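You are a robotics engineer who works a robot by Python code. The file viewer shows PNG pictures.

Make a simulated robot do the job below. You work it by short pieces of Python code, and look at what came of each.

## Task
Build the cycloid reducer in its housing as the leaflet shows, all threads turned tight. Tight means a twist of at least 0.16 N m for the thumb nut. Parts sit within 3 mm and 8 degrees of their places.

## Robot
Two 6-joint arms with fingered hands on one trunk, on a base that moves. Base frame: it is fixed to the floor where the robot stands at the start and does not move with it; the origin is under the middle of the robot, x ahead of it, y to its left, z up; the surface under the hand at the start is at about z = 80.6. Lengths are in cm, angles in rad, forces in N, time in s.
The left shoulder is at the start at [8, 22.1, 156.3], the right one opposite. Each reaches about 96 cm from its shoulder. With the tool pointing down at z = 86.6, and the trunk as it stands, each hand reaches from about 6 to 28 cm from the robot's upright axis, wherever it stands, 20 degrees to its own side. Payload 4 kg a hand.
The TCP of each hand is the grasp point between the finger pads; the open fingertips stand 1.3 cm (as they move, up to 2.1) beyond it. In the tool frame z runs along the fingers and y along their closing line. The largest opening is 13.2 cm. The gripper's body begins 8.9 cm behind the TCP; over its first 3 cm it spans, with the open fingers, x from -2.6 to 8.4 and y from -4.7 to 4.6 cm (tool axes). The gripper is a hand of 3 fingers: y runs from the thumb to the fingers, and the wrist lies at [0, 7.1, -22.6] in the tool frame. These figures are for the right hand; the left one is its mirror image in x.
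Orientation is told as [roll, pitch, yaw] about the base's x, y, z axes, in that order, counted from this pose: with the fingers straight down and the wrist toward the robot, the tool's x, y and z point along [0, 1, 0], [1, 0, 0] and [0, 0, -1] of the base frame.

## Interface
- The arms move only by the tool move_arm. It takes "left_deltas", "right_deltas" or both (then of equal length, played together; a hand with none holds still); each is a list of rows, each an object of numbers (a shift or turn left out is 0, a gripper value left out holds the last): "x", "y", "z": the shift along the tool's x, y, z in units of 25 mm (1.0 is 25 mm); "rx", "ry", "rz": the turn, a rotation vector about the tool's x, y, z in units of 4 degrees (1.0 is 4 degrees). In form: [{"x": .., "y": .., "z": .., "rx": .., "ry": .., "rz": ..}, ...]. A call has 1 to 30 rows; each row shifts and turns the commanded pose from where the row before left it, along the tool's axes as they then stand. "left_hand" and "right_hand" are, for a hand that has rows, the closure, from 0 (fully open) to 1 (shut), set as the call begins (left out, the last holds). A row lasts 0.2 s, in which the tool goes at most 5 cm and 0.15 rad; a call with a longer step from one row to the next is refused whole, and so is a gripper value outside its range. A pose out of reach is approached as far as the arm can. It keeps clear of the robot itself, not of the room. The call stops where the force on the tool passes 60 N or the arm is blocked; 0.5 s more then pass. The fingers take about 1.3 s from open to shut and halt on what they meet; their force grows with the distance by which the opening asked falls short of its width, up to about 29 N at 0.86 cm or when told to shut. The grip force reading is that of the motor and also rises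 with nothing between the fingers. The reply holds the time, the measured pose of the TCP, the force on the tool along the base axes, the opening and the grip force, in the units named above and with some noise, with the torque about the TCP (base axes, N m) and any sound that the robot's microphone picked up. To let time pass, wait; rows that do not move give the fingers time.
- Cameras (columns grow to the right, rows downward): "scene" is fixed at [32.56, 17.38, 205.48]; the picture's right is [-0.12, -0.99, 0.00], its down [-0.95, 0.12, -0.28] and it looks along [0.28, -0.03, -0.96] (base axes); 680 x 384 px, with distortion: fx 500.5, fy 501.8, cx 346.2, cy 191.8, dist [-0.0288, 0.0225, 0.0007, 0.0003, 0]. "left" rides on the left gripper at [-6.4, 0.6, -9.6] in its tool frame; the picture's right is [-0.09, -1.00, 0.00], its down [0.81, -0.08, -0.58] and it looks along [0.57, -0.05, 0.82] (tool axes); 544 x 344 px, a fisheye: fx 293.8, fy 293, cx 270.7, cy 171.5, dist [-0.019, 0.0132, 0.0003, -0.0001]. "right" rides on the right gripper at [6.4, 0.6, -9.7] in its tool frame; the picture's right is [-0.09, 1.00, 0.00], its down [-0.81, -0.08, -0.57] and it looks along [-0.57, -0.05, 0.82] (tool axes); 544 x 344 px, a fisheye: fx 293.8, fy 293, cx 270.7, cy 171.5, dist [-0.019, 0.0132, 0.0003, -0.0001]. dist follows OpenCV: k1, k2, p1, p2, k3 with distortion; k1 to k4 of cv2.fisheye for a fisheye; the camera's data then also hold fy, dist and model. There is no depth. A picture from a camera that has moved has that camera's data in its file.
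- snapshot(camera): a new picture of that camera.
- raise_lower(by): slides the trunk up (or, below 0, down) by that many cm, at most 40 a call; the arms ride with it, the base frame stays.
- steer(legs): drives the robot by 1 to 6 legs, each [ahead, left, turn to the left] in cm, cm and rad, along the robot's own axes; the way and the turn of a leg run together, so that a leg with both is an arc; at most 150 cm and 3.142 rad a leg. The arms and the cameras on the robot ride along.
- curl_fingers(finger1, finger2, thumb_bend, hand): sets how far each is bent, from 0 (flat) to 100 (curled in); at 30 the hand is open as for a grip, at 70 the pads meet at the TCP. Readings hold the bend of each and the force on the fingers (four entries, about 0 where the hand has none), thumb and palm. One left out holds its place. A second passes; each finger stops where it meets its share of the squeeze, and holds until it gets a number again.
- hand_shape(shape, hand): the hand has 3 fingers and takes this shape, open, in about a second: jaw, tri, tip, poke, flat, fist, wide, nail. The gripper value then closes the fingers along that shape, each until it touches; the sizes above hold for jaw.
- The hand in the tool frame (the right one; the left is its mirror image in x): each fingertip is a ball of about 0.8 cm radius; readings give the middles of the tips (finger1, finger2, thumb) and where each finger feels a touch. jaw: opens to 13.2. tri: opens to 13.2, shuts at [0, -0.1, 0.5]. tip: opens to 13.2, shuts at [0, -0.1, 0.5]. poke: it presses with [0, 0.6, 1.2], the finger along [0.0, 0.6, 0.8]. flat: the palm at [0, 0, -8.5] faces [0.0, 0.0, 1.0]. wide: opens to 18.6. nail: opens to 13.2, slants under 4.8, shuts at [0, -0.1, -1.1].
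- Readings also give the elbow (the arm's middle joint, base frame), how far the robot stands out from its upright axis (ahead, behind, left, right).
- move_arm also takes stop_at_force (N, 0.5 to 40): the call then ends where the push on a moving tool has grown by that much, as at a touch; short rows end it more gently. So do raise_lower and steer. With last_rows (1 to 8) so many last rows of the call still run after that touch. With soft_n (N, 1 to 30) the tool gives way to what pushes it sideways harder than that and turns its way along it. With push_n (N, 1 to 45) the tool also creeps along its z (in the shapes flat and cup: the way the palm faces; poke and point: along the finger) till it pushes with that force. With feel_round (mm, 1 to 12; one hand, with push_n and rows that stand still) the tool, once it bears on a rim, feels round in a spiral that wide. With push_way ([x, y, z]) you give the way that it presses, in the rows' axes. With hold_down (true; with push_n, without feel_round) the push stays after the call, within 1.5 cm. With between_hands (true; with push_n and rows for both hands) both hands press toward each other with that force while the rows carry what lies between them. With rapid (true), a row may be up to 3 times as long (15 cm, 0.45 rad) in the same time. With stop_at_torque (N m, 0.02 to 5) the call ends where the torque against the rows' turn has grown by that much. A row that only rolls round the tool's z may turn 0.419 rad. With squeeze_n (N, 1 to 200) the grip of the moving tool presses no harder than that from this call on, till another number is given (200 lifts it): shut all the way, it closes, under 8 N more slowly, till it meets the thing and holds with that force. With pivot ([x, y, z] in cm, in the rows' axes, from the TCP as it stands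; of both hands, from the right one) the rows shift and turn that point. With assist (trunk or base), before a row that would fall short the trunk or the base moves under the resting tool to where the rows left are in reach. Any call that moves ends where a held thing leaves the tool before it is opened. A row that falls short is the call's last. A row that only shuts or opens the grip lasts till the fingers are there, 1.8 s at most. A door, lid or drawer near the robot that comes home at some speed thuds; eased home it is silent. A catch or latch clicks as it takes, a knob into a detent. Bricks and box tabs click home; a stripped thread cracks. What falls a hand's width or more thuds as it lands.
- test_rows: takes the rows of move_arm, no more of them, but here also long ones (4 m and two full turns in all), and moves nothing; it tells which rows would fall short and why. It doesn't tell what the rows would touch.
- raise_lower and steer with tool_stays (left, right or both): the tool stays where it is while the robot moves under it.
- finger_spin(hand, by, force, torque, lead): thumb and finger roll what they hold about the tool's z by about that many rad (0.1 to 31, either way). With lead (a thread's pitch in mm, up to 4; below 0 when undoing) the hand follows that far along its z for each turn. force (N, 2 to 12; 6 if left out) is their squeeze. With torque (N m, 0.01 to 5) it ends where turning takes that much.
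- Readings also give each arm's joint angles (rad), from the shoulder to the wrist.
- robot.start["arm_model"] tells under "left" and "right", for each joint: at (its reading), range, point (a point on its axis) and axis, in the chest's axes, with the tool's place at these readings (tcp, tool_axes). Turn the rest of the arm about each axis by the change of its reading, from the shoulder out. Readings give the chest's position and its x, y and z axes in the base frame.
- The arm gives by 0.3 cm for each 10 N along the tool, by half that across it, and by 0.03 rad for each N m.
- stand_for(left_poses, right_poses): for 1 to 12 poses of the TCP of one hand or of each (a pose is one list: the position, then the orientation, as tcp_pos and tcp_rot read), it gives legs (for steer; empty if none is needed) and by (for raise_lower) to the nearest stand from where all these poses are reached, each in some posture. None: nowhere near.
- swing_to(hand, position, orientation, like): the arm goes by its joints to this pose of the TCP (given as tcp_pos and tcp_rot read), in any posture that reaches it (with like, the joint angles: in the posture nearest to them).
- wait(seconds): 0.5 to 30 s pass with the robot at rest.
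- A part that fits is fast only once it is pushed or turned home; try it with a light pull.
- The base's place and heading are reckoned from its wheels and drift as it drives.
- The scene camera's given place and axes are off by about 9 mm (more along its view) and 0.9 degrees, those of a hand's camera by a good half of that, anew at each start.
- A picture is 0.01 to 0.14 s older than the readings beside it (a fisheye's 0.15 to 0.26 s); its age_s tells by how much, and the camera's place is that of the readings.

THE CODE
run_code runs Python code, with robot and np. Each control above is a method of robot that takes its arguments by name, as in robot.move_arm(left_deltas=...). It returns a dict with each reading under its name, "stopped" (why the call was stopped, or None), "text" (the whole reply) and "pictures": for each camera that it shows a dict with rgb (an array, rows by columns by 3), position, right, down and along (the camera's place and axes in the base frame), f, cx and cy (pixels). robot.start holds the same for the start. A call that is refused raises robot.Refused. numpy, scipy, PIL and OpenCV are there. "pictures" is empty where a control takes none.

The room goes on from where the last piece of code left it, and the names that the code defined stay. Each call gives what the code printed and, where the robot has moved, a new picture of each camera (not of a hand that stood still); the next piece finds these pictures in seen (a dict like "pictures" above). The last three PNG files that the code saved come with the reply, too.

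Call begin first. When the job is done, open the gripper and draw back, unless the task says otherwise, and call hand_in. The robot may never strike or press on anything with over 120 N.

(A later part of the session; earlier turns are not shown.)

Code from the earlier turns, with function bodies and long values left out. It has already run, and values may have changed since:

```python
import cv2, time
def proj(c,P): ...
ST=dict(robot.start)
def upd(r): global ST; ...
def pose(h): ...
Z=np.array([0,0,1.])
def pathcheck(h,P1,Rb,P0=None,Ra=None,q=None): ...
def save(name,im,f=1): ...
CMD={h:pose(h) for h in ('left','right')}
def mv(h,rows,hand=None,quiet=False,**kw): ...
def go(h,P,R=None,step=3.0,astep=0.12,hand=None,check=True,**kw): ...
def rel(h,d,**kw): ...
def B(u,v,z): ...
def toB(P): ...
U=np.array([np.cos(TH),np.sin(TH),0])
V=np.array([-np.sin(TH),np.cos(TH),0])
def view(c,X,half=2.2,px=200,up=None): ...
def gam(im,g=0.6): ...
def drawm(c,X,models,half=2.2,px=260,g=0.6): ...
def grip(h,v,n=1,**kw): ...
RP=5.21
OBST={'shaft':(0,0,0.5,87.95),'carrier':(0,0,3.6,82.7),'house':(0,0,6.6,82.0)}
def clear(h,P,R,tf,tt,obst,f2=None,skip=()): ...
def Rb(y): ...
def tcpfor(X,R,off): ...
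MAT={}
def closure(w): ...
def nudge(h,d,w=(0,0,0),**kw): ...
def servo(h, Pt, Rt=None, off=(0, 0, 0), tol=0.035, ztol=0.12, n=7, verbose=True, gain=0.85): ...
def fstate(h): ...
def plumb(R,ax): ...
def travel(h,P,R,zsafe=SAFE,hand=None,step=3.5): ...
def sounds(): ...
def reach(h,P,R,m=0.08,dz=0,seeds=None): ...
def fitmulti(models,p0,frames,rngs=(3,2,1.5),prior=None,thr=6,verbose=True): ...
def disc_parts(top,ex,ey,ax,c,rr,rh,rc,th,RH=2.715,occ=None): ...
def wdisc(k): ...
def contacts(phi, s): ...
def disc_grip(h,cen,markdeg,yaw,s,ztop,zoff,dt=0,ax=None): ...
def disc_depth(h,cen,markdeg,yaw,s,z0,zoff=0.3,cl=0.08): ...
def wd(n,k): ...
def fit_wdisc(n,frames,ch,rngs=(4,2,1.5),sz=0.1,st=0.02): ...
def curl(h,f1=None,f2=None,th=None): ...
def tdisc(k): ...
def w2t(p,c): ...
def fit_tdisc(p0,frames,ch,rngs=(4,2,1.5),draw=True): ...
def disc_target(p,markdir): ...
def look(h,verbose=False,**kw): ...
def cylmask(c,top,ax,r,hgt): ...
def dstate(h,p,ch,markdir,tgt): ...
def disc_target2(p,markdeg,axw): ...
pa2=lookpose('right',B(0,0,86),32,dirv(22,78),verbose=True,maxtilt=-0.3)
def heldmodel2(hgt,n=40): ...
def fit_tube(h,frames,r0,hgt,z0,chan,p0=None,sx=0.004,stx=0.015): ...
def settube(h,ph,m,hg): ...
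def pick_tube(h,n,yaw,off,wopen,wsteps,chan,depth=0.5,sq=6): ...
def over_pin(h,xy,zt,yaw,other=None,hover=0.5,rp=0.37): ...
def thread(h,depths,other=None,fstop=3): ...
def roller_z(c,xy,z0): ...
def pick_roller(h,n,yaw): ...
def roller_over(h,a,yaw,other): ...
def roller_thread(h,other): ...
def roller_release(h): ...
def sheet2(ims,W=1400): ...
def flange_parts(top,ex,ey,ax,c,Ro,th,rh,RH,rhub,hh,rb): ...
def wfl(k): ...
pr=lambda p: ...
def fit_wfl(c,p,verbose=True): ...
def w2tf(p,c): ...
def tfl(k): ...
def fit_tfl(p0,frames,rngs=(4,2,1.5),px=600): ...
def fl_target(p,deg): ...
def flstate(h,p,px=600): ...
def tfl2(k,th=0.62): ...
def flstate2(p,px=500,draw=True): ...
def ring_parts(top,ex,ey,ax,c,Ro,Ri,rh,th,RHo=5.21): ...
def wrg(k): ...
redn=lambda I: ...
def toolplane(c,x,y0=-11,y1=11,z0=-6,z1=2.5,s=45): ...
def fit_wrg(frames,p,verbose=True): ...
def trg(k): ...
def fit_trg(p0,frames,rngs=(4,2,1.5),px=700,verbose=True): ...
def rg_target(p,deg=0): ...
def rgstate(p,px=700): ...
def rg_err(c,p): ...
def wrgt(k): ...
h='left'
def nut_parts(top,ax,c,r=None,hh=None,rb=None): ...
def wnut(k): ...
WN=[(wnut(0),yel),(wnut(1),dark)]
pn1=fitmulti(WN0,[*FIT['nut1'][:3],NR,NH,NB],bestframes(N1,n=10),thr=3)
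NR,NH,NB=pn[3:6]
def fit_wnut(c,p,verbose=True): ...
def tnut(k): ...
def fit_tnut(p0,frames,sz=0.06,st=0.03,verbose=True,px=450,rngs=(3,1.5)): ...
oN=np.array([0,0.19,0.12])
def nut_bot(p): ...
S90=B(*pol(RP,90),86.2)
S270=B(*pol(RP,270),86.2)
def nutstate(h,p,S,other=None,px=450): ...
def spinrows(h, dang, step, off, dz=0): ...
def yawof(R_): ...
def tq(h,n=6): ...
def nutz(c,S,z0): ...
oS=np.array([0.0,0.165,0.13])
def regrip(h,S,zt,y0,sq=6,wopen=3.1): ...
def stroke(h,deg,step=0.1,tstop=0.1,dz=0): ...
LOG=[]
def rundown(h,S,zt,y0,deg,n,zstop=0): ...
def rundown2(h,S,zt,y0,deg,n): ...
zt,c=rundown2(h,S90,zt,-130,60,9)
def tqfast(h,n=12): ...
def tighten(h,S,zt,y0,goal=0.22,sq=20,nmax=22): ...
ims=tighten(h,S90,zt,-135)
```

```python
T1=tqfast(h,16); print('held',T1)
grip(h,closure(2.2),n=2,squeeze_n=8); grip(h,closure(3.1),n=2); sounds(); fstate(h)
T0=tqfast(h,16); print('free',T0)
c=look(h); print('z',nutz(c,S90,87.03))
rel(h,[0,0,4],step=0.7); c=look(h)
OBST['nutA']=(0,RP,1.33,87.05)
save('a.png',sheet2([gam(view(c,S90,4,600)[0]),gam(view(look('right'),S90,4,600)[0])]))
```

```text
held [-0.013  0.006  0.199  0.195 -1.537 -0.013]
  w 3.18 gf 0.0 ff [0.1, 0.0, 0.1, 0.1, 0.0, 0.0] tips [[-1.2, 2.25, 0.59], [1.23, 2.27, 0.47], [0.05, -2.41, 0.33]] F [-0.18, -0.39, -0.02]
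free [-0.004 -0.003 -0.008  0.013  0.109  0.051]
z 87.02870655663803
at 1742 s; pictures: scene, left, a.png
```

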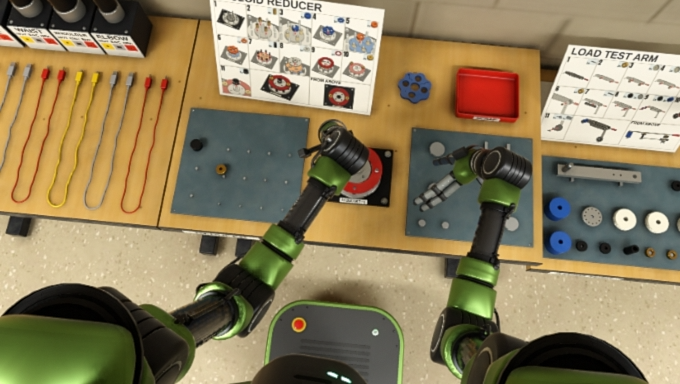

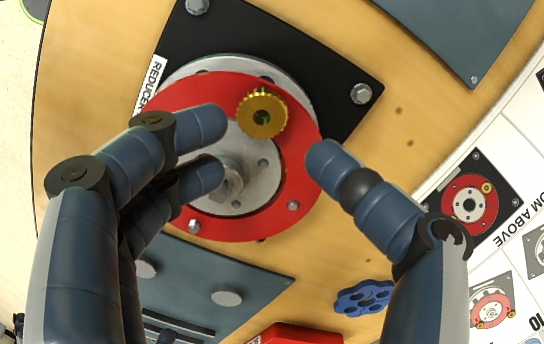

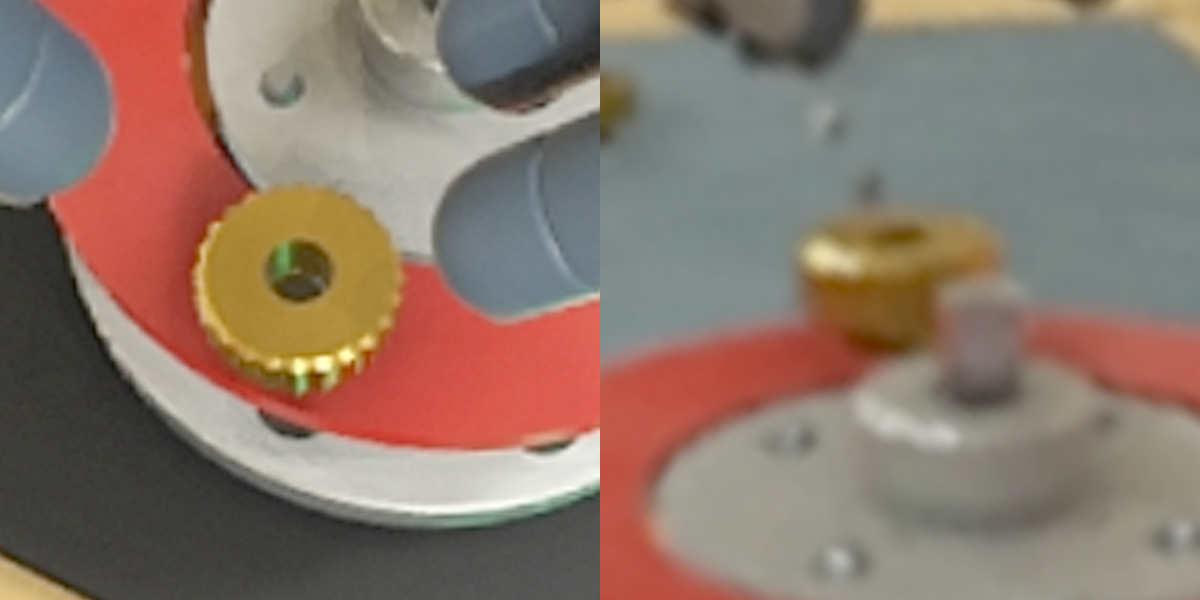

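```python
pa3=(pa2[0]-10*V+Z*1,pa2[1]); print(pathcheck('right',*pa3)[:2]); go('right',*pa3)
best=[]
for y in range(-160,-50,10):
    Ry=Rb(y); Pp=tcpfor(B(*pn1[:3]),Ry,oN)
    best.append((y,min(clear(h,Pp,Ry,t,t,MAT,skip=('nut1','mat'))[0] for t in (1.7,2.2,2.6)),reach(h,Pp,Ry)))
print(best)
y=max([b for b in best if b[2] and b[0]<=-70],key=lambda b:b[1])[0]; print(y)
R=Rb(y); X=B(*pn1[:3]); X[2]=82.08
travel(h,tcpfor(X+Z*2.5,R,oN),R,zsafe=91,hand=closure(3.5))
c,e=servo(h,X+Z*1.5,R,oN,tol=0.1,ztol=0.2,n=3)
p=fit_wnut(c,toB(X)); X=B(*p)
rel(h,X-c['TP']-c['TR']@oN,step=0.2,stop_at_force=2)
c,e=servo(h,X,R,oN,tol=0.05,ztol=0.07,n=5); p=fit_wnut(c,p); fstate(h)
save('a.png',drawm(c,B(*p),[m(np.r_[p,0,0,NR,NH,NB],c) for m,_ in WN],3,600))
```

```text
(True, np.float64(0.03524459425655957))
[(-160, -0.08, False), (-150, 0.12, True), (-140, -0.17, True), (-130, -0.37, True), (-120, -0.49, True), (-110, -0.57, True), (-100, -0.42, True), (-90, -0.21, True), (-80, 0.08, True), (-70, 0.37, True), (-60, 0.67, True)]
-70
  servo 0 err uvz [-0.245 -0.171 -0.921] w [ 0.003 -0.002  0.007] n (6, 0)
  servo 1 err uvz [-0.01  -0.004  0.002] w [ 0.003 -0.001  0.008] n (5, 0)
fit [-2.303 35.433] sd [0.005 0.004] n 71 med 0.39
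  servo 0 err uvz [0.089 0.015 0.055] w [ 0.003 -0.002  0.008] n (5, 0)
  servo 1 err uvz [ 0.009 -0.071  0.027] w [ 0.003 -0.001  0.008] n (5, 0)
  servo 2 err uvz [ 0.002  0.062 -0.005] w [ 0.003 -0.002  0.008] n (5, 0)
  servo 3 err uvz [ 0.019 -0.012 -0.033] w [ 0.003 -0.002  0.007] n (5, 0)
fit [-2.308 35.427] sd [0.005 0.004] n 72 med 0.53
  w 3.64 gf 0.1 ff [0.0, 0.0, 0.0, 0.0, 0.1, 0.0] tips [[-1.13, 2.57, 0.61], [1.14, 2.51, 0.49], [0.02, -2.63, 0.4]] F [-0.09, 0.07, -0.18]
at 1756 s; pictures: scene, right, left, a.png
```

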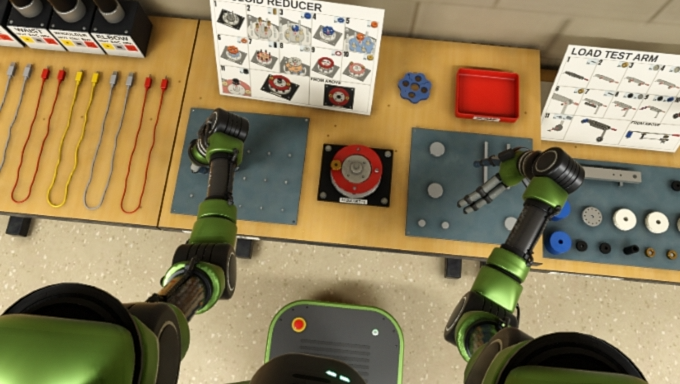

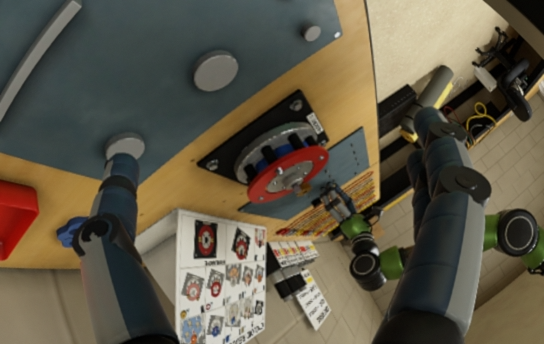

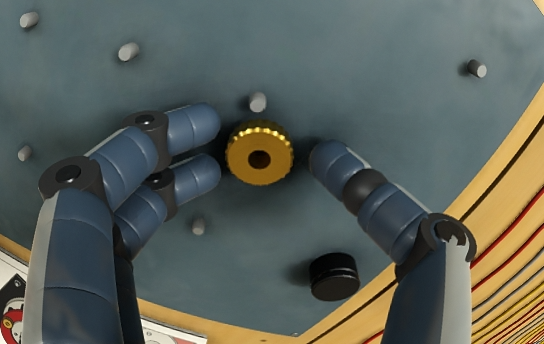

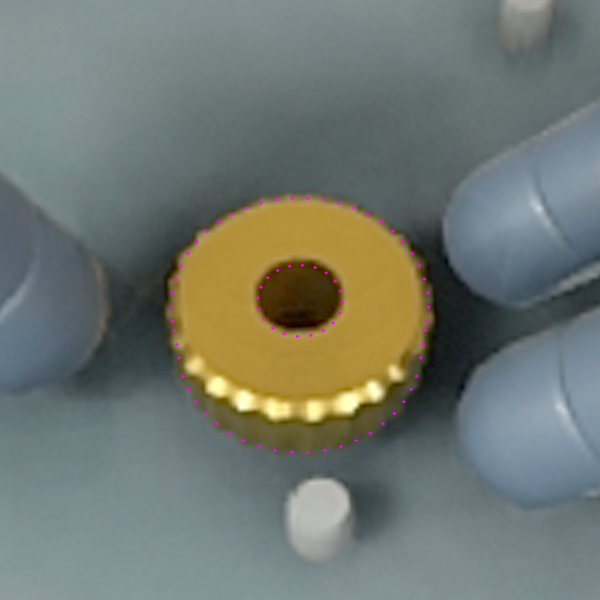

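```python
a_=c['TR'].T@Z; pn0=np.r_[c['TR'].T@(B(*p)-c['TP']),-a_[0]/a_[2],-a_[1]/a_[2]]; print('before',pn0)
for w in (2.7,2.15,1.5): grip(h,closure(w),n=2,squeeze_n=9)
cg=look(h); fstate(h); pg,im1=fit_tnut(pn0,[cg])
rel(h,[0,0,2.4],step=0.6); c1=look(h); fstate(h); pt,im2=fit_tnut(pg,[c1])
assert ST[h+'_finger forces'][4]>3
MAT.pop('nut1',None)
pt=np.array([0.02,0.5*(pt[1]+0.18),0.13,0.03,pt[4]*0.6]); bot=nut_bot(pt); print(pt)
Rt=plumb(Rb(-125),np.array([0.01,0.015,-1]))
travel(h,tcpfor(S270+Z*2.5,Rt,bot),Rt,zsafe=91.5,step=2.5)
c,e=servo(h,S270+Z*0.8,Rt,bot,tol=0.08,ztol=0.15,n=3)
c,e=servo(h,S270+Z*0.3,Rt,bot,tol=0.04,ztol=0.1,n=6,gain=0.7)
c,p,ims=nutstate(h,pt,S270,'right')
save('a.png',sheet2(im1+im2+ims,1800))
```

```text
before [ 0.008  0.211  0.153 -0.002  0.002]
  w 2.12 gf 8.7 ff [2.7, 3.5, 0.1, 0.0, 6.2, 0.0] tips [[-1.15, 1.76, 0.42], [1.18, 1.82, 0.49], [0.04, -1.69, 0.3]] F [-0.44, 0.06, 0.19]
fit [-0.011  0.238  0.067  0.056  0.02 ] sd [0.018 0.005 0.032 0.009 0.013] n 60 med 0.42
  w 2.12 gf 8.5 ff [2.6, 3.5, 0.0, 0.0, 6.2, 0.0] tips [[-1.15, 1.76, 0.42], [1.18, 1.82, 0.49], [0.04, -1.69, 0.3]] F [0.37, 0.27, -0.24]
fit [-0.033  0.237  0.028  0.066  0.026] sd [0.014 0.005 0.025 0.008 0.011] n 61 med 0.28
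[0.02  0.208 0.13  0.03  0.015]
  servo 0 err uvz [-0.103  0.004 -1.659] w [-0.001  0.001 -0.004] n (24, 22)
  servo 1 err uvz [-0.07   0.026  0.122] w [-0.001  0.001 -0.004] n (20, 19)
  servo 0 err uvz [-0.076  0.024 -0.379] w [-0.001  0.001 -0.004] n (20, 19)
  servo 1 err uvz [ 0.034 -0.047 -0.073] w [-0.001  0.002 -0.004] n (20, 21)
  servo 2 err uvz [0.024 0.035 0.031] w [-0.001  0.001 -0.004] n (20, 25)
  servo 3 err uvz [0.025 0.033 0.031] w [-0.001  0.001 -0.004] n (20, 25)
  servo 4 err uvz [0.026 0.032 0.031] w [-0.001  0.001 -0.004] n (20, 25)
  servo 5 err uvz [0.025 0.032 0.03 ] w [-0.001  0.001 -0.004] n (20, 25)
  p [-0.017  0.228  0.121  0.033  0.088] bottom rel [0.001 0.069 0.283] tilt [-0.023 -0.074] TCPz 87.997 F [0.27, 0.31, -0.29] T [0.0, -0.01, 0.01] ff [3.3, 4.1, 0.1, 0.0, 6.9, 0.1] (19, 25)
at 1775 s; pictures: scene, left, a.png
```

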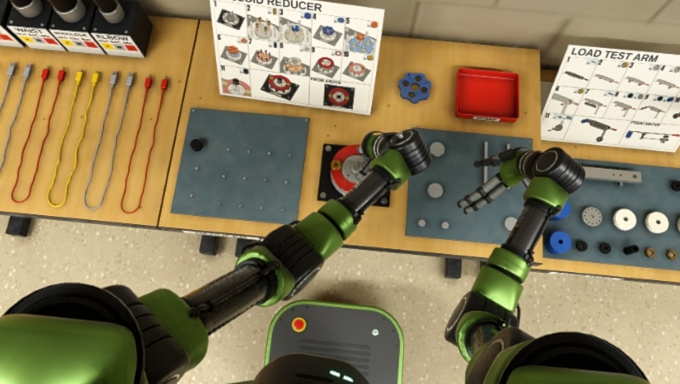

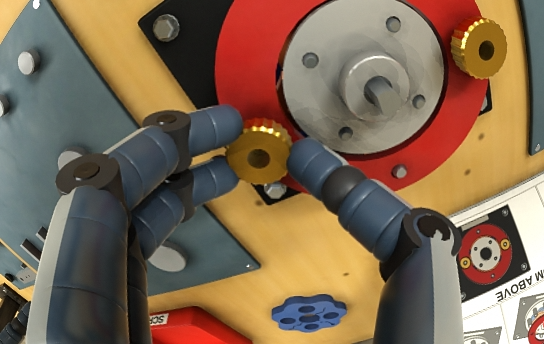

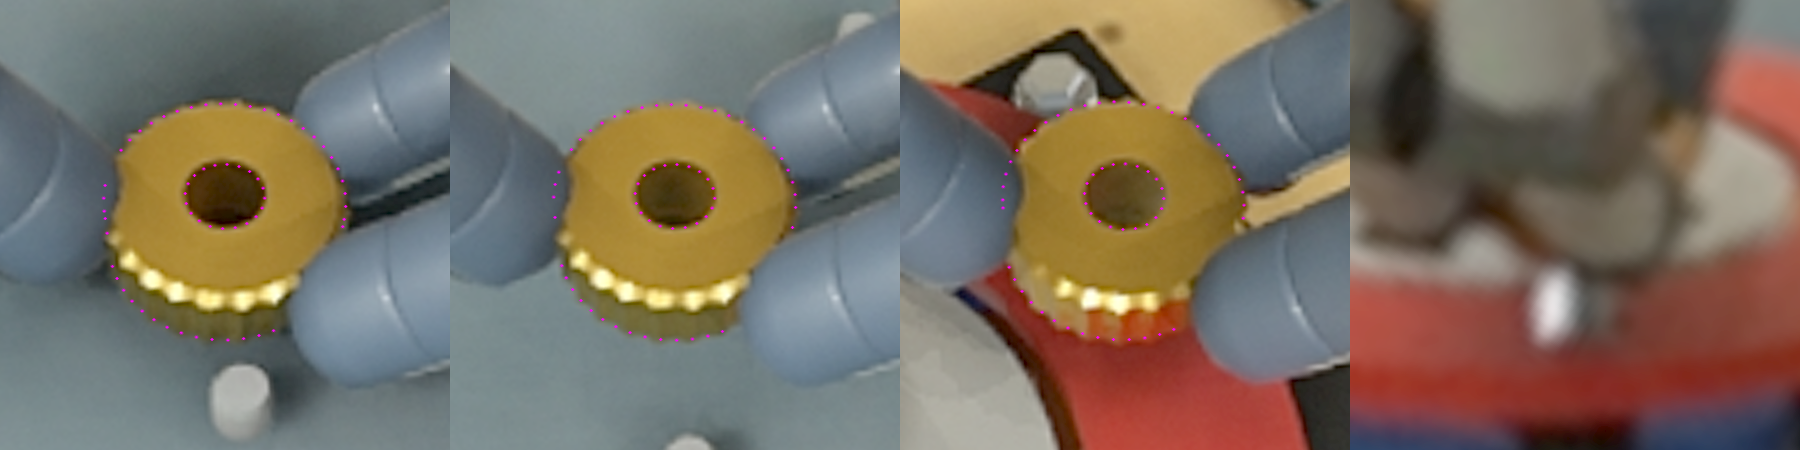

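```python
r=rel(h,[0,0,-0.7],step=0.05,stop_at_force=2); sounds()
c,p,ims=nutstate(h,pt,S270)
r=mv(h,[{}]*8,push_n=3); c,p,ims=nutstate(h,pt,S270)
off=c['TR'].T@(np.r_[S270[:2],c['TP'][2]-0.5]-c['TP']); print(off)
r=mv(h,spinrows(h,np.radians(-65),0.06,off)+[{}]*2,push_n=3); sounds(); c,p,ims2=nutstate(h,pt,S270,'right'); print(yawof(c['TR']),r['stopped'])
for i in range(7):
    r=rel(h,[0,0,0.06],step=0.03,stop_at_force=3); c,p,ims3=nutstate(h,pt,S270)
    if ST[h+'_mean force'][2]<-1.7: break
print(tq(h,3)); npull=i+1
save('a.png',sheet2(ims+ims2+ims3,1800))
```

```text
[mv] left stopped: stopped in row 4 (left hand): the force on the tool changed by as much as was asked; the commanded pose now lies on the row's line, as far along as the tool got off by [-0.03  -0.044  0.391] 0.001
  p [-0.     0.186  0.176  0.058  0.029] bottom rel [-0.021  0.046  0.063] tilt [ 0.031 -0.04 ] TCPz 87.835 F [1.41, 0.35, -2.43] T [-0.01, -0.01, 0.02] ff [3.0, 3.9, 0.0, 0.0, 7.0, 0.0] (19, 25)
  p [-0.009  0.185  0.122  0.067  0.017] bottom rel [-0.035  0.042  0.054] tilt [ 0.045 -0.035] TCPz 87.771 F [-0.2, 0.5, 2.27] T [0.0, 0.03, 0.0] ff [4.1, 4.1, 0.0, 0.1, 7.6, 0.1] (19, 25)
[-0.039  0.19   0.502]
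  p [0.078 0.192 0.185 0.025 0.019] bottom rel [-0.034 -0.066 -0.035] tilt [-0.013 -0.017] TCPz 87.748 F [2.36, -2.66, 2.02] T [-0.01, -0.01, 0.05] ff [2.8, 4.6, 0.1, 0.0, 9.2, 0.0] (4, 12)
170.02257677170607 None
  p [0.091 0.189 0.194 0.023 0.01 ] bottom rel [-0.017 -0.077 -0.062] tilt [-0.001 -0.016] TCPz 87.729 F [0.97, -2.9, 1.67] T [-0.02, 0.01, 0.0] ff [2.8, 5.2, 0.1, 0.0, 8.4, 0.0] (5, 11)
  p [0.064 0.179 0.164 0.026 0.018] bottom rel [-0.053  0.021  0.063] tilt [-0.009 -0.017] TCPz 87.825 F [3.16, -2.78, -0.28] T [0.01, 0.01, 0.03] ff [2.5, 4.0, 0.1, 0.0, 9.0, 0.0] (4, 10)
  p [0.055 0.162 0.152 0.026 0.01 ] bottom rel [-0.048  0.02   0.061] tilt [-0.001 -0.018] TCPz 87.811 F [2.93, -3.38, 0.18] T [0.01, 0.01, 0.02] ff [2.4, 3.9, 0.0, 0.0, 9.1, 0.0] (4, 11)
  p [0.075 0.181 0.194 0.025 0.028] bottom rel [-0.01  -0.07  -0.034] tilt [-0.018 -0.015] TCPz 87.756 F [1.73, -3.88, -1.91] T [-0.01, 0.03, 0.02] ff [2.3, 4.1, 0.0, 0.1, 8.4, 0.0] (5, 11)
(array([ 0.   ,  0.03 ,  0.017,  1.867, -3.8  , -2.023]), array([0.008, 0.028, 0.017, 0.387, 0.071, 0.048]))
at 1791 s; pictures: scene, left, a.png
```

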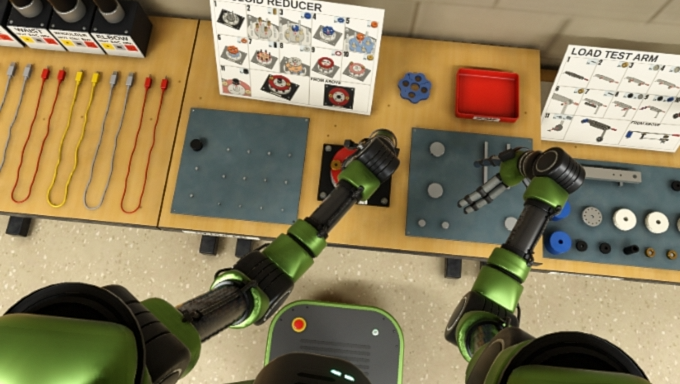

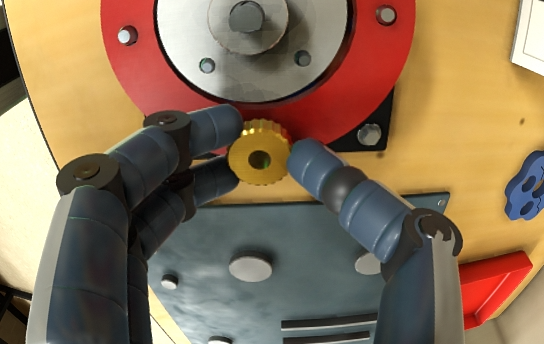

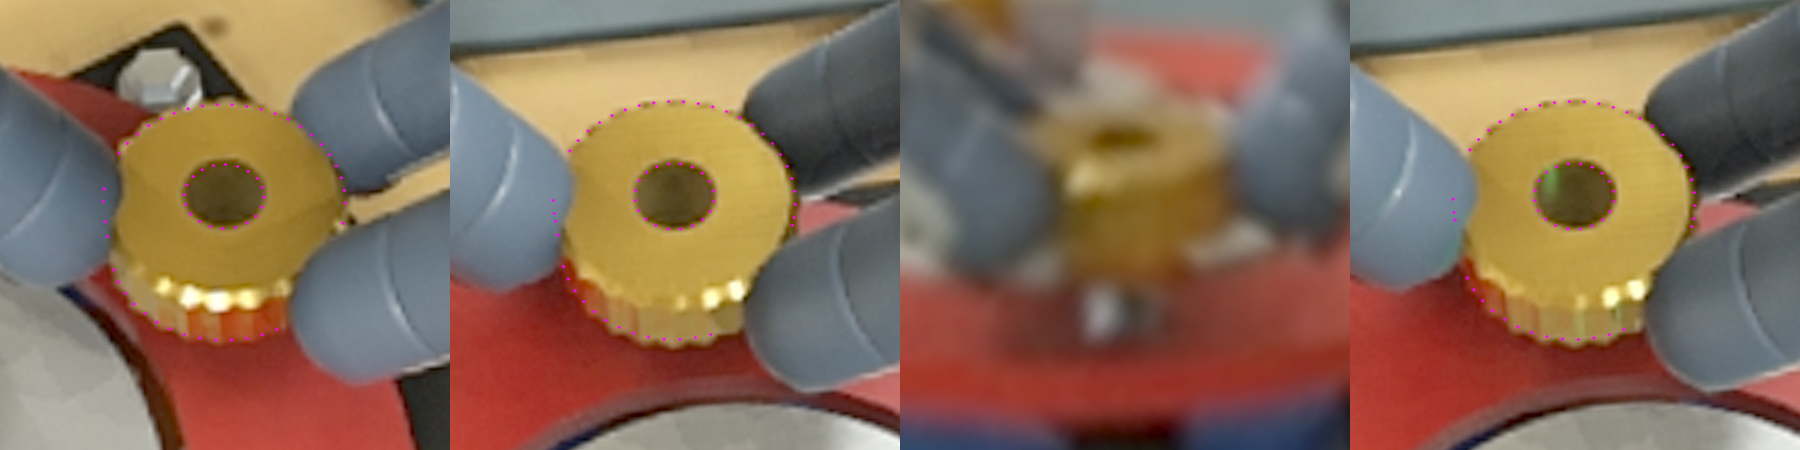

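```python
Fm=np.array(ST[h+'_mean force']); nudge(h,np.r_[Fm[:2]*0.02,-0.08]); upd(robot.wait(seconds=0.5)); fstate(h)
grip(h,closure(2.5),n=1); LOG=[]
zt,c=rundown(h,S270,87.63,-120,70,11)
save('a.png',sheet2([drawm(c,np.r_[S270[:2],zt-0.6],[m(np.r_[toB(S270)[:2],zt,0,0,NR,NH,NB],c) for m,_ in WN],2.5,450),gam(view(look('right'),S270+Z*0.5,2.5,450)[0])]))
```

```text
w 2.09 gf 9.2 ff [3.1, 4.2, 0.0, 0.1, 8.0, 0.1] tips [[-1.16, 1.65, 0.49], [1.2, 1.68, 0.56], [-0.04, -1.74, 0.35]] F [1.44, -1.98, -0.54]
0 z 87.586 e [-0.043  0.005  0.09 ] F [-3.01, -0.53, 0.47] T [-0.03, 0.03, 0.02] ff [2.8, 3.3, 0.1, 0.0, 2.8, 0.1] yaw 170.0 None 1802.1
1 z 87.585 e [ 0.023 -0.029  0.084] F [0.79, -1.05, 0.06] T [-0.04, -0.04, 0.05] ff [2.1, 2.6, 0.1, 0.1, 5.1, 0.0] yaw 169.9 None 1813.8
2 z 87.54 e [-0.007 -0.022 -0.019] F [-0.46, -0.37, 0.14] T [0.02, -0.01, 0.0] ff [2.3, 2.7, 0.1, 0.0, 3.5, 0.1] yaw 170.2 None 1825.1
3 z 87.545 e [-0.034  0.055  0.054] F [-0.48, -0.03, 0.2] T [0.01, 0.03, 0.02] ff [2.5, 3.5, 0.0, 0.1, 3.0, 0.0] yaw 170.1 None 1836.5
4 z 87.511 e [0.009 0.024 0.004] F [0.46, 2.34, -0.21] T [0.04, 0.01, 0.04] ff [3.3, 2.3, 0.0, 0.0, 4.4, 0.2] yaw 170.3 None 1845.8
5 z 87.537 e [0.018 0.03  0.07 ] F [0.66, 2.03, -0.11] T [0.03, 0.01, 0.01] ff [3.0, 2.4, 0.0, 0.0, 4.4, 0.0] yaw 170.1 None 1857.0
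6 z 87.519 e [-0.023  0.009  0.059] F [0.15, -0.62, -0.25] T [0.02, -0.01, 0.03] ff [2.1, 3.4, 0.1, 0.1, 4.9, 0.1] yaw 169.9 None 1868.9
7 z 87.47 e [0.004 0.072 0.066] F [-0.54, -1.49, -0.32] T [-0.01, -0.01, 0.02] ff [1.9, 2.5, 0.0, 0.0, 3.2, 0.0] yaw 170.1 None 1880.1
8 z 87.494 e [0.018 0.004 0.019] F [0.92, 0.0, 0.23] T [-0.02, -0.03, 0.02] ff [1.9, 2.3, 0.0, 0.0, 5.2, 0.0] yaw 170.3 None 1893.9
9 z 87.446 e [-0.032  0.003 -0.08 ] F [0.72, -0.52, 0.05] T [0.03, 0.02, 0.05] ff [2.6, 3.1, 0.0, 0.0, 5.3, 0.0] yaw 169.9 None 1903.7
10 z 87.452 e [0.011 0.047 0.09 ] F [-0.18, -0.99, 0.16] T [0.02, 0.01, 0.04] ff [2.1, 1.9, 0.0, 0.1, 3.7, 0.1] yaw 170.1 None 1914.7
at 1915 s; pictures: scene, a.png
```

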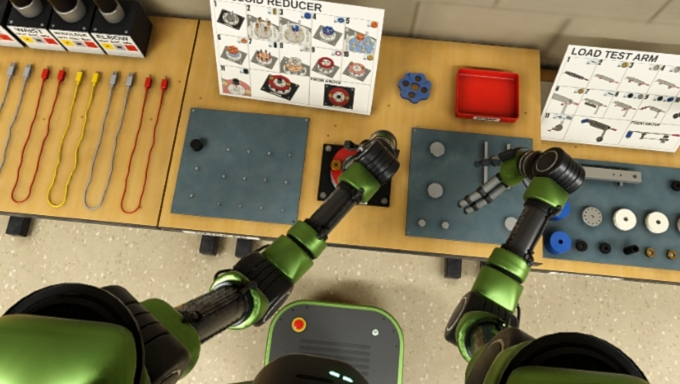

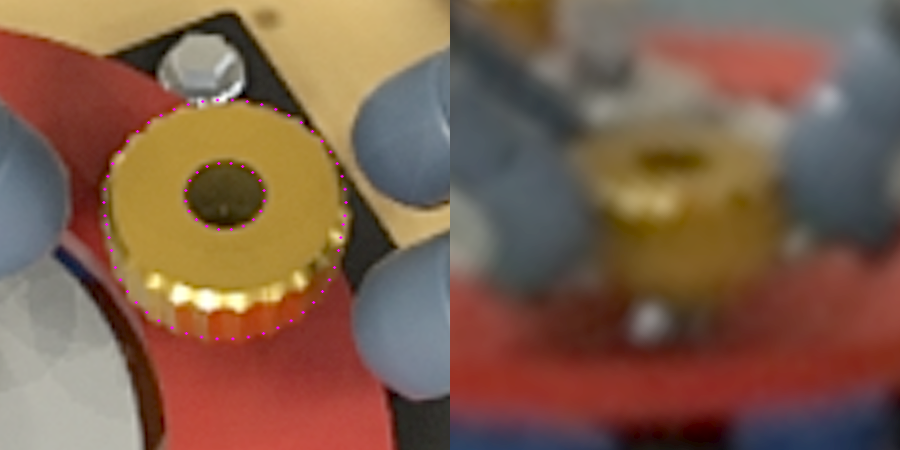

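```python
zt,c=rundown(h,S270,zt-0.03,-120,70,12)
save('a.png',sheet2([drawm(c,np.r_[S270[:2],zt-0.6],[m(np.r_[toB(S270)[:2],zt,0,0,NR,NH,NB],c) for m,_ in WN],2.5,450),gam(view(look('right'),S270+Z*0.5,2.5,450)[0])]))
```

```text
11 z 87.41 e [0.004 0.028 0.082] F [-0.02, -1.19, -0.39] T [0.0, 0.02, -0.01] ff [2.2, 3.4, 0.1, 0.0, 4.7, 0.0] yaw 169.9 None 1926.9
12 z 87.388 e [-0.042 -0.     0.028] F [-2.06, -0.72, -0.1] T [0.01, 0.02, 0.05] ff [3.5, 2.8, 0.0, 0.0, 3.7, 0.0] yaw 170.3 None 1937.2
13 z 87.356 e [-0.04   0.039  0.03 ] F [-0.96, -1.13, 0.42] T [-0.01, -0.01, 0.05] ff [1.4, 2.1, 0.0, 0.0, 2.2, 0.1] yaw 169.9 None 1946.3
14 z 87.361 e [-0.01  -0.017  0.056] F [-0.36, -0.75, -0.22] T [0.0, 0.0, 0.0] ff [1.9, 3.4, 0.1, 0.0, 4.8, 0.0] yaw 170.1 None 1958.7
15 z 87.265 e [-0.06   0.013 -0.001] F [-0.05, -1.53, 0.29] T [0.02, 0.03, 0.05] ff [2.4, 2.8, 0.0, 0.0, 4.9, 0.1] yaw 170.3 None 1969.6
16 z 87.24 e [0.044 0.005 0.039] F [-0.55, -0.88, 0.37] T [-0.01, 0.04, 0.03] ff [1.8, 2.6, 0.1, 0.0, 3.9, 0.1] yaw 169.7 None 1980.7
17 z 87.221 e [-0.005  0.043  0.096] F [-1.53, -0.59, -0.05] T [0.02, -0.01, 0.01] ff [2.3, 3.6, 0.0, 0.0, 4.0, 0.0] yaw 170.0 None 1992.5
18 z 87.201 e [-0.025  0.06   0.023] F [-0.3, -0.91, 0.47] T [-0.01, -0.02, 0.04] ff [1.8, 2.4, 0.0, 0.0, 3.2, 0.0] yaw 170.1 None 2003.7
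19 z 87.166 e [-0.058  0.034 -0.013] F [-1.84, -1.57, 0.09] T [0.02, 0.0, 0.04] ff [2.1, 2.9, 0.0, 0.1, 3.1, 0.0] yaw 169.9 None 2014.6
20 z 87.224 e [-0.012  0.038 -0.022] F [-2.24, -0.42, 0.28] T [0.01, -0.01, 0.03] ff [2.9, 2.6, 0.0, 0.0, 2.5, 0.0] yaw 170.1 None 2027.2
21 z 87.153 e [0.023 0.07  0.013] F [0.21, -0.18, -0.07] T [0.05, 0.03, 0.07] ff [2.6, 2.8, 0.0, 0.0, 4.5, 0.1] yaw 170.0 None 2038.3
22 z 87.193 e [-0.013  0.046  0.034] F [-0.12, -0.95, 0.07] T [-0.03, -0.02, 0.02] ff [2.2, 2.3, 0.1, 0.0, 4.6, 0.1] yaw 170.4 None 2050.0
at 2051 s; pictures: scene, a.png
```

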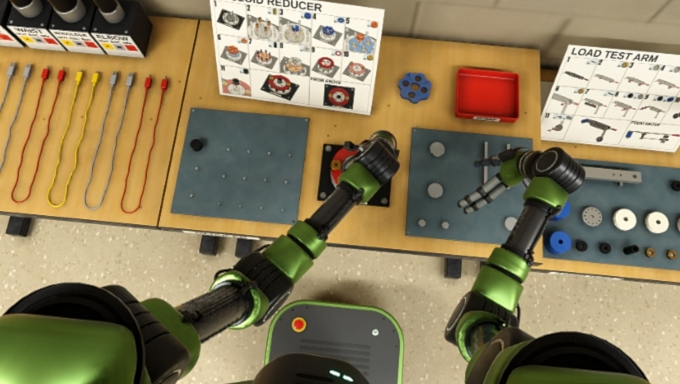

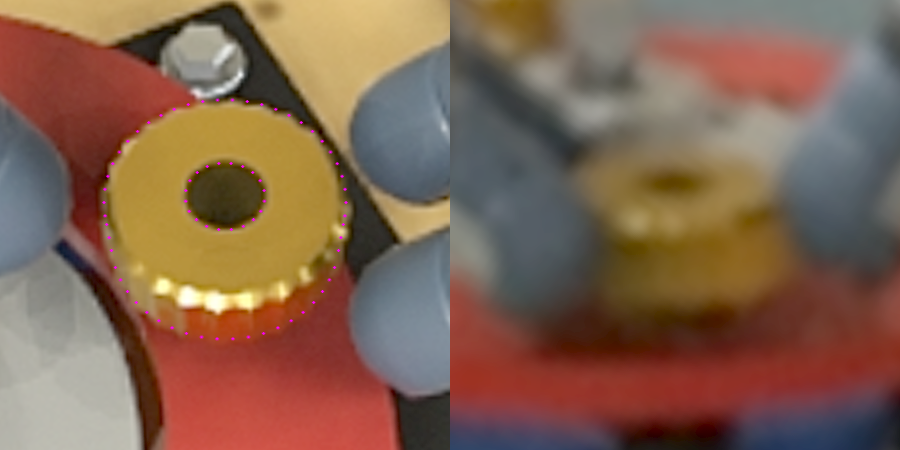

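```python
zt,c=rundown2(h,S270,87.13,-122,68,9)
save('a.png',sheet2([drawm(c,np.r_[S270[:2],zt-0.6],[m(np.r_[toB(S270)[:2],zt,0,0,NR,NH,NB],c) for m,_ in WN],2.5,450),gam(view(look('right'),S270+Z*0.5,2.5,450)[0])]))
```

```text
23 z 87.138 T,F [ 0.02   0.007  0.023 -0.617 -0.25  -0.28 ] ff [2.4, 2.7, 0.1, 0.1, 4.5, 0.1] yaw 170.2 None 2066.7
24 z 87.087 T,F [ 0.013 -0.023  0.04   0.75  -0.463 -0.053] ff [2.4, 3.5, 0.1, 0.1, 6.0, 0.0] yaw 170.1 None 2078.8
25 z 87.093 T,F [-0.007  0.013  0.04   0.23  -2.807 -0.177] ff [2.4, 4.7, 0.0, 0.0, 6.8, 0.0] yaw 169.9 None 2091.7
  [mv] left stopped: stopped in row 11 (left hand): the torque grew by the amount asked; the commanded pose is now the measured one off by [ 0.024 -0.002  0.069] 0.582
26 z 87.074 T,F [-0.023  0.02   0.063  0.953 -0.437  0.073] ff [3.1, 4.2, 0.0, 0.0, 5.7, 0.0] yaw -156.7 stopped in row 11 (left hand): the torque grew by the amount asked; the commanded pose is now the measured one 2103.1
at 2104 s; pictures: scene, left, a.png
```

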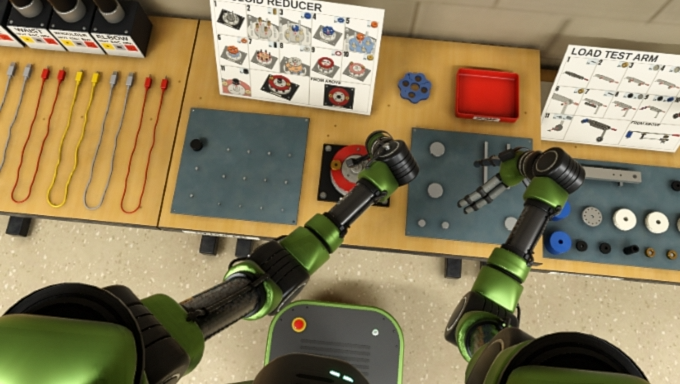

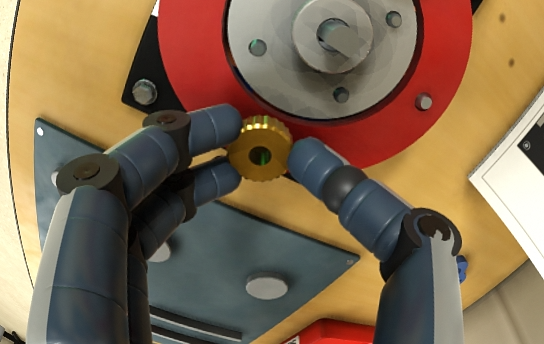

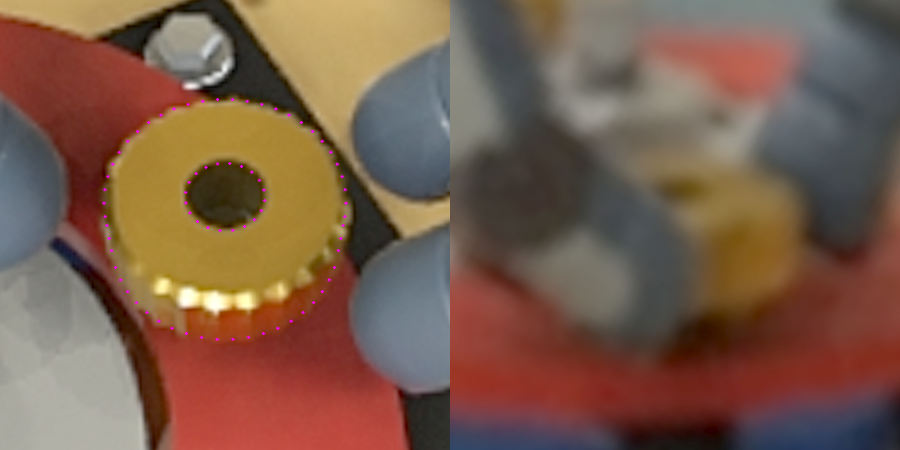

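```python
ims=tighten(h,S270,87.05,-130,goal=0.225,nmax=26)
T1=tqfast(h,16); print('held',T1)
save('a.png',sheet2(ims,1800))
```

```text
w 2.0 gf 20.7 ff [9.2, 8.8, 0.1, 0.0, 17.9, 0.0] tips [[-1.15, 1.53, 0.44], [1.23, 1.61, 0.45], [0.01, -1.7, 0.31]] F [0.5, -0.03, -0.01]
start [-0.022  0.045 -0.016  0.644  0.468  0.146] z 87.06335930118613
0 yaw -132.4 T,F [-0.028  0.015  0.08   0.16  -0.27  -0.022] ff [8.7, 9.6, 0.0, 0.0, 17.6, 0.0] None
1 yaw -135.3 T,F [ 0.017  0.007  0.11   0.718 -0.155 -0.02 ] ff [8.5, 9.9, 0.0, 0.0, 18.1, 0.0] None
2 yaw -138.1 T,F [-0.015  0.013  0.138  0.09  -0.665 -0.152] ff [8.9, 10.1, 0.0, 0.0, 17.8, 0.1] None
3 yaw -139.6 T,F [ 0.006  0.018  0.149  0.192 -0.173  0.2  ] ff [8.9, 10.2, 0.0, 0.0, 18.1, 0.0] None
4 yaw -141.0 T,F [ 0.001  0.001  0.156  0.295  0.216 -0.029] ff [9.8, 10.0, 0.0, 0.0, 18.6, 0.0] None
5 yaw -142.6 T,F [-0.029 -0.009  0.165 -0.221 -2.683  0.118] ff [9.4, 11.5, 0.1, 0.1, 17.7, 0.0] None
6 yaw -144.2 T,F [-0.015  0.001  0.179  0.011 -3.485 -0.039] ff [9.3, 13.0, 0.0, 0.1, 17.5, 0.1] None
7 yaw -145.1 T,F [-0.005  0.005  0.195  0.261 -1.041 -0.06 ] ff [9.6, 11.8, 0.0, 0.0, 18.3, 0.0] None
8 yaw -146.9 T,F [-0.024  0.003  0.199  0.49  -2.925 -0.016] ff [9.1, 13.4, 0.1, 0.2, 17.8, 0.0] None
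9 yaw -148.2 T,F [-0.03   0.002  0.196  1.279 -4.103  0.058] ff [8.6, 15.5, 0.0, 0.1, 17.6, 0.1] None
10 yaw -149.6 T,F [-0.02  -0.012  0.197  1.025 -0.988 -0.147] ff [9.9, 14.8, 0.0, 0.0, 18.5, 0.0] None
11 yaw -150.8 T,F [-0.031  0.019  0.202  0.603 -2.6    0.072] ff [8.6, 16.3, 0.0, 0.1, 17.8, 0.0] None
12 yaw -152.7 T,F [-0.022  0.013  0.225  2.994 -0.478  0.031] ff [8.5, 15.0, 0.0, 0.1, 19.7, 0.0] None
held [-0.027  0.018  0.228  2.936 -0.444 -0.019]
at 2185 s; pictures: scene, left, a.png
```

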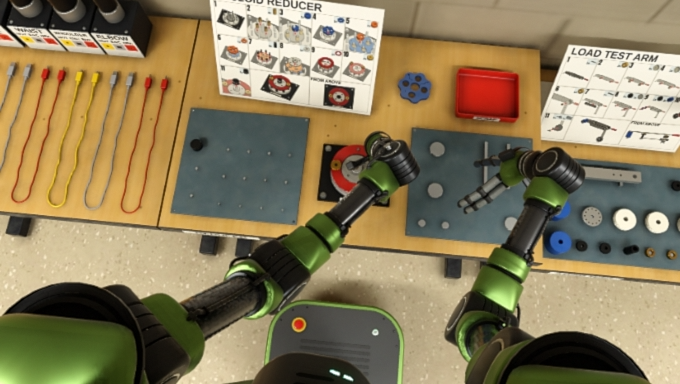

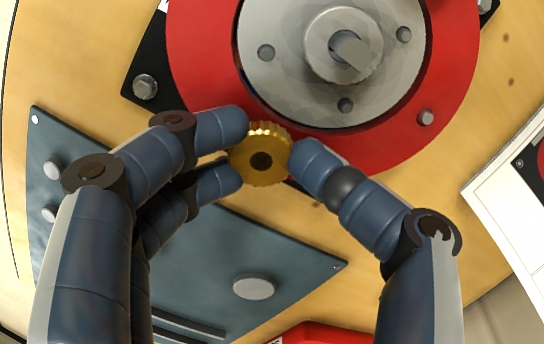

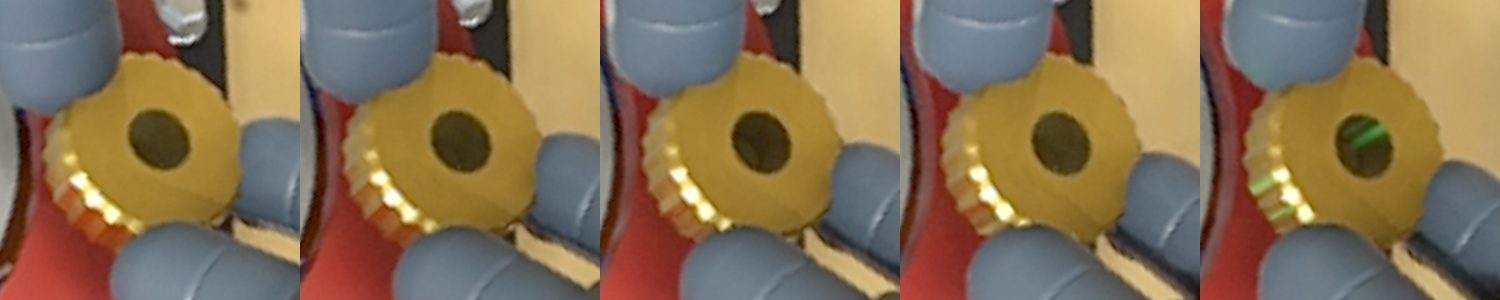

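```python
grip(h,closure(2.2),n=2,squeeze_n=8); grip(h,closure(3.1),n=2); sounds(); fstate(h)
print('free',tqfast(h,10)); c=look(h); print('z',nutz(c,S270,87.03))
OBST['nutB']=(0,-RP,1.33,87.05)
rel(h,[0,0,4.2],step=0.7)
R=Rb(-140); A=np.r_[S90[:2],87.04]
go(h,tcpfor(A+Z*4.2,R,oS),R,step=2)
c,e=servo(h,A+Z*1.6,R,oS,tol=0.06,ztol=0.2,n=5,verbose=False); print(e)
rel(h,[0,0,-1.6+e[2]],step=0.2,stop_at_force=2); fstate(h)
z,e,c=regrip(h,S90,87.04,-140,sq=8); grip(h,closure(0.9),n=3,squeeze_n=22); fstate(h)
print('start',tqfast(h,8),z)
for i in range(12):
    r=mv(h,spinrows(h,-0.025,0.0125,oS)+[{}],stop_at_torque=0.15); sounds()
    Tm=tqfast(h,8); print(i,'yaw',round(yawof(pose(h)[1]),1),'T,F',Tm,'ff',ST[h+'_finger forces'],r['stopped'])
    if Tm[2]>=0.22 or r['stopped']: break
print('held',tqfast(h,16))
```

```text
w 3.37 gf 0.1 ff [0.0, 0.0, 0.1, 0.1, 0.0, 0.0] tips [[-1.22, 2.32, 0.5], [1.22, 2.36, 0.49], [-0.09, -2.48, 0.42]] F [0.25, 0.16, 0.3]
free [-0.001  0.002  0.012  0.164  0.032 -0.061]
z 87.05769239035051
[-0.018 -0.048 -0.012]
  w 3.37 gf 0.0 ff [0.1, 0.0, 0.0, 0.0, 0.0, 0.1] tips [[-1.22, 2.32, 0.5], [1.22, 2.36, 0.49], [-0.09, -2.48, 0.42]] F [-0.3, -0.6, 0.7]
  w 2.18 gf 22.3 ff [7.5, 9.8, 0.1, 0.0, 19.3, 0.0] tips [[-1.21, 1.48, 0.44], [1.24, 1.63, 0.32], [-0.03, -1.65, 0.34]] F [1.77, 0.72, -0.1]
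start [-0.     0.044  0.074  2.329  1.344 -0.025] 87.06125237261762
0 yaw -141.4 T,F [-0.019  0.012  0.101  0.785 -0.383  0.058] ff [8.6, 11.1, 0.0, 0.0, 18.9, 0.1] None
1 yaw -142.5 T,F [-0.01   0.01   0.11   0.62  -0.441 -0.035] ff [8.4, 11.2, 0.0, 0.0, 18.0, 0.1] None
2 yaw -143.9 T,F [-0.021  0.008  0.14   2.511 -0.939 -0.036] ff [7.7, 11.8, 0.0, 0.1, 18.9, 0.0] None
3 yaw -145.7 T,F [-0.01  -0.018  0.143  3.014 -1.334  0.087] ff [7.5, 12.1, 0.1, 0.1, 19.1, 0.0] None
4 yaw -147.0 T,F [-0.002  0.004  0.147  1.2   -1.174  0.04 ] ff [8.6, 12.2, 0.0, 0.1, 17.5, 0.0] None
5 yaw -148.5 T,F [-0.014 -0.009  0.143  0.995 -1.248 -0.051] ff [8.7, 12.1, 0.0, 0.0, 17.4, 0.0] None
6 yaw -149.9 T,F [-0.009  0.028  0.143  0.242 -1.556  0.056] ff [8.4, 12.8, 0.0, 0.0, 17.3, 0.1] None
7 yaw -151.2 T,F [-0.013  0.016  0.157  2.    -3.509  0.013] ff [7.2, 13.2, 0.1, 0.0, 17.9, 0.0] None
8 yaw -152.4 T,F [-0.022  0.007  0.166 -0.214 -4.194  0.189] ff [8.0, 13.7, 0.0, 0.0, 17.2, 0.1] None
9 yaw -153.9 T,F [ 0.004  0.     0.189  2.399 -1.71   0.022] ff [8.1, 12.0, 0.0, 0.1, 18.8, 0.1] None
10 yaw -155.3 T,F [-0.023 -0.001  0.2    0.947 -1.924 -0.001] ff [8.5, 12.2, 0.1, 0.0, 17.7, 0.0] None
11 yaw -156.8 T,F [ 0.002  0.005  0.224  2.174 -3.314 -0.091] ff [8.0, 13.0, 0.0, 0.1, 18.4, 0.0] None
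held [-0.007  0.008  0.222  2.058 -3.458  0.044]
at 2278 s; pictures: scene, left
```

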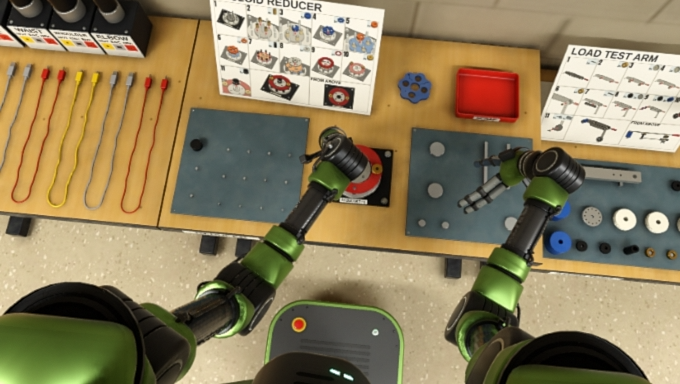

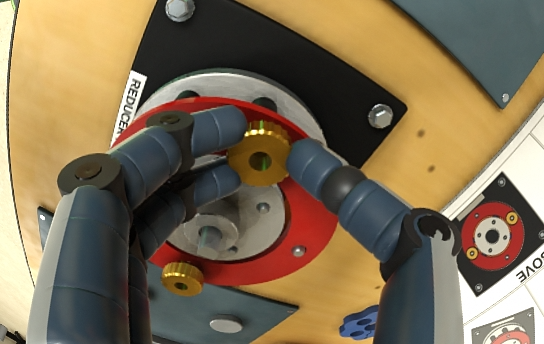

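```python
c_before=c; c_held=look(h)
grip(h,closure(2.2),n=2,squeeze_n=8); grip(h,closure(3.1),n=2); sounds(); fstate(h)
c_rel=look(h)
P_,R_=CMD[h]; go(h,P_+R_@oS-Rb(-140)@oS,Rb(-140)); c_after=look(h)
def knurl(c,S,z):
    s=toB(S); q=fitmulti([(lambda k,c,m=m:m(np.r_[k[0],k[1],z,0,0,NR,NH,NB],c),ch) for m,ch in WN],s[:2],[c],rngs=(3,1.5),thr=3,verbose=False)
    a=np.radians(np.arange(0,360,0.5)); rr=np.arange(0.5,1.5,0.01)
    Aa,Rr=np.meshgrid(a,rr); P=B(q[0],q[1],z)+(Rr*np.cos(Aa)).reshape(-1,1)*U+(Rr*np.sin(Aa)).reshape(-1,1)*V
    uv=proj(c,P).astype(np.float32).reshape(*Aa.shape,2); return gam(cv2.resize(cv2.remap(c['rgb'],uv[...,0],uv[...,1],cv2.INTER_CUBIC),None,fx=2.5,fy=1.5,interpolation=cv2.INTER_CUBIC),0.8)
im=np.vstack([knurl(k,S90,87.04) for k in (c_before,c_after,c_rel,c_held)])
for x in range(0,1800,75): cv2.line(im,(x,0),(x,600),(255,0,255),1)
save('a.png',im)
```

```text
w 3.07 gf 0.0 ff [0.0, 0.1, 0.1, 0.0, 0.1, 0.0] tips [[-1.19, 2.18, 0.47], [1.15, 2.19, 0.47], [0.0, -2.21, 0.23]] F [0.23, -0.26, -0.08]
at 2283 s; pictures: scene, left, a.png
```

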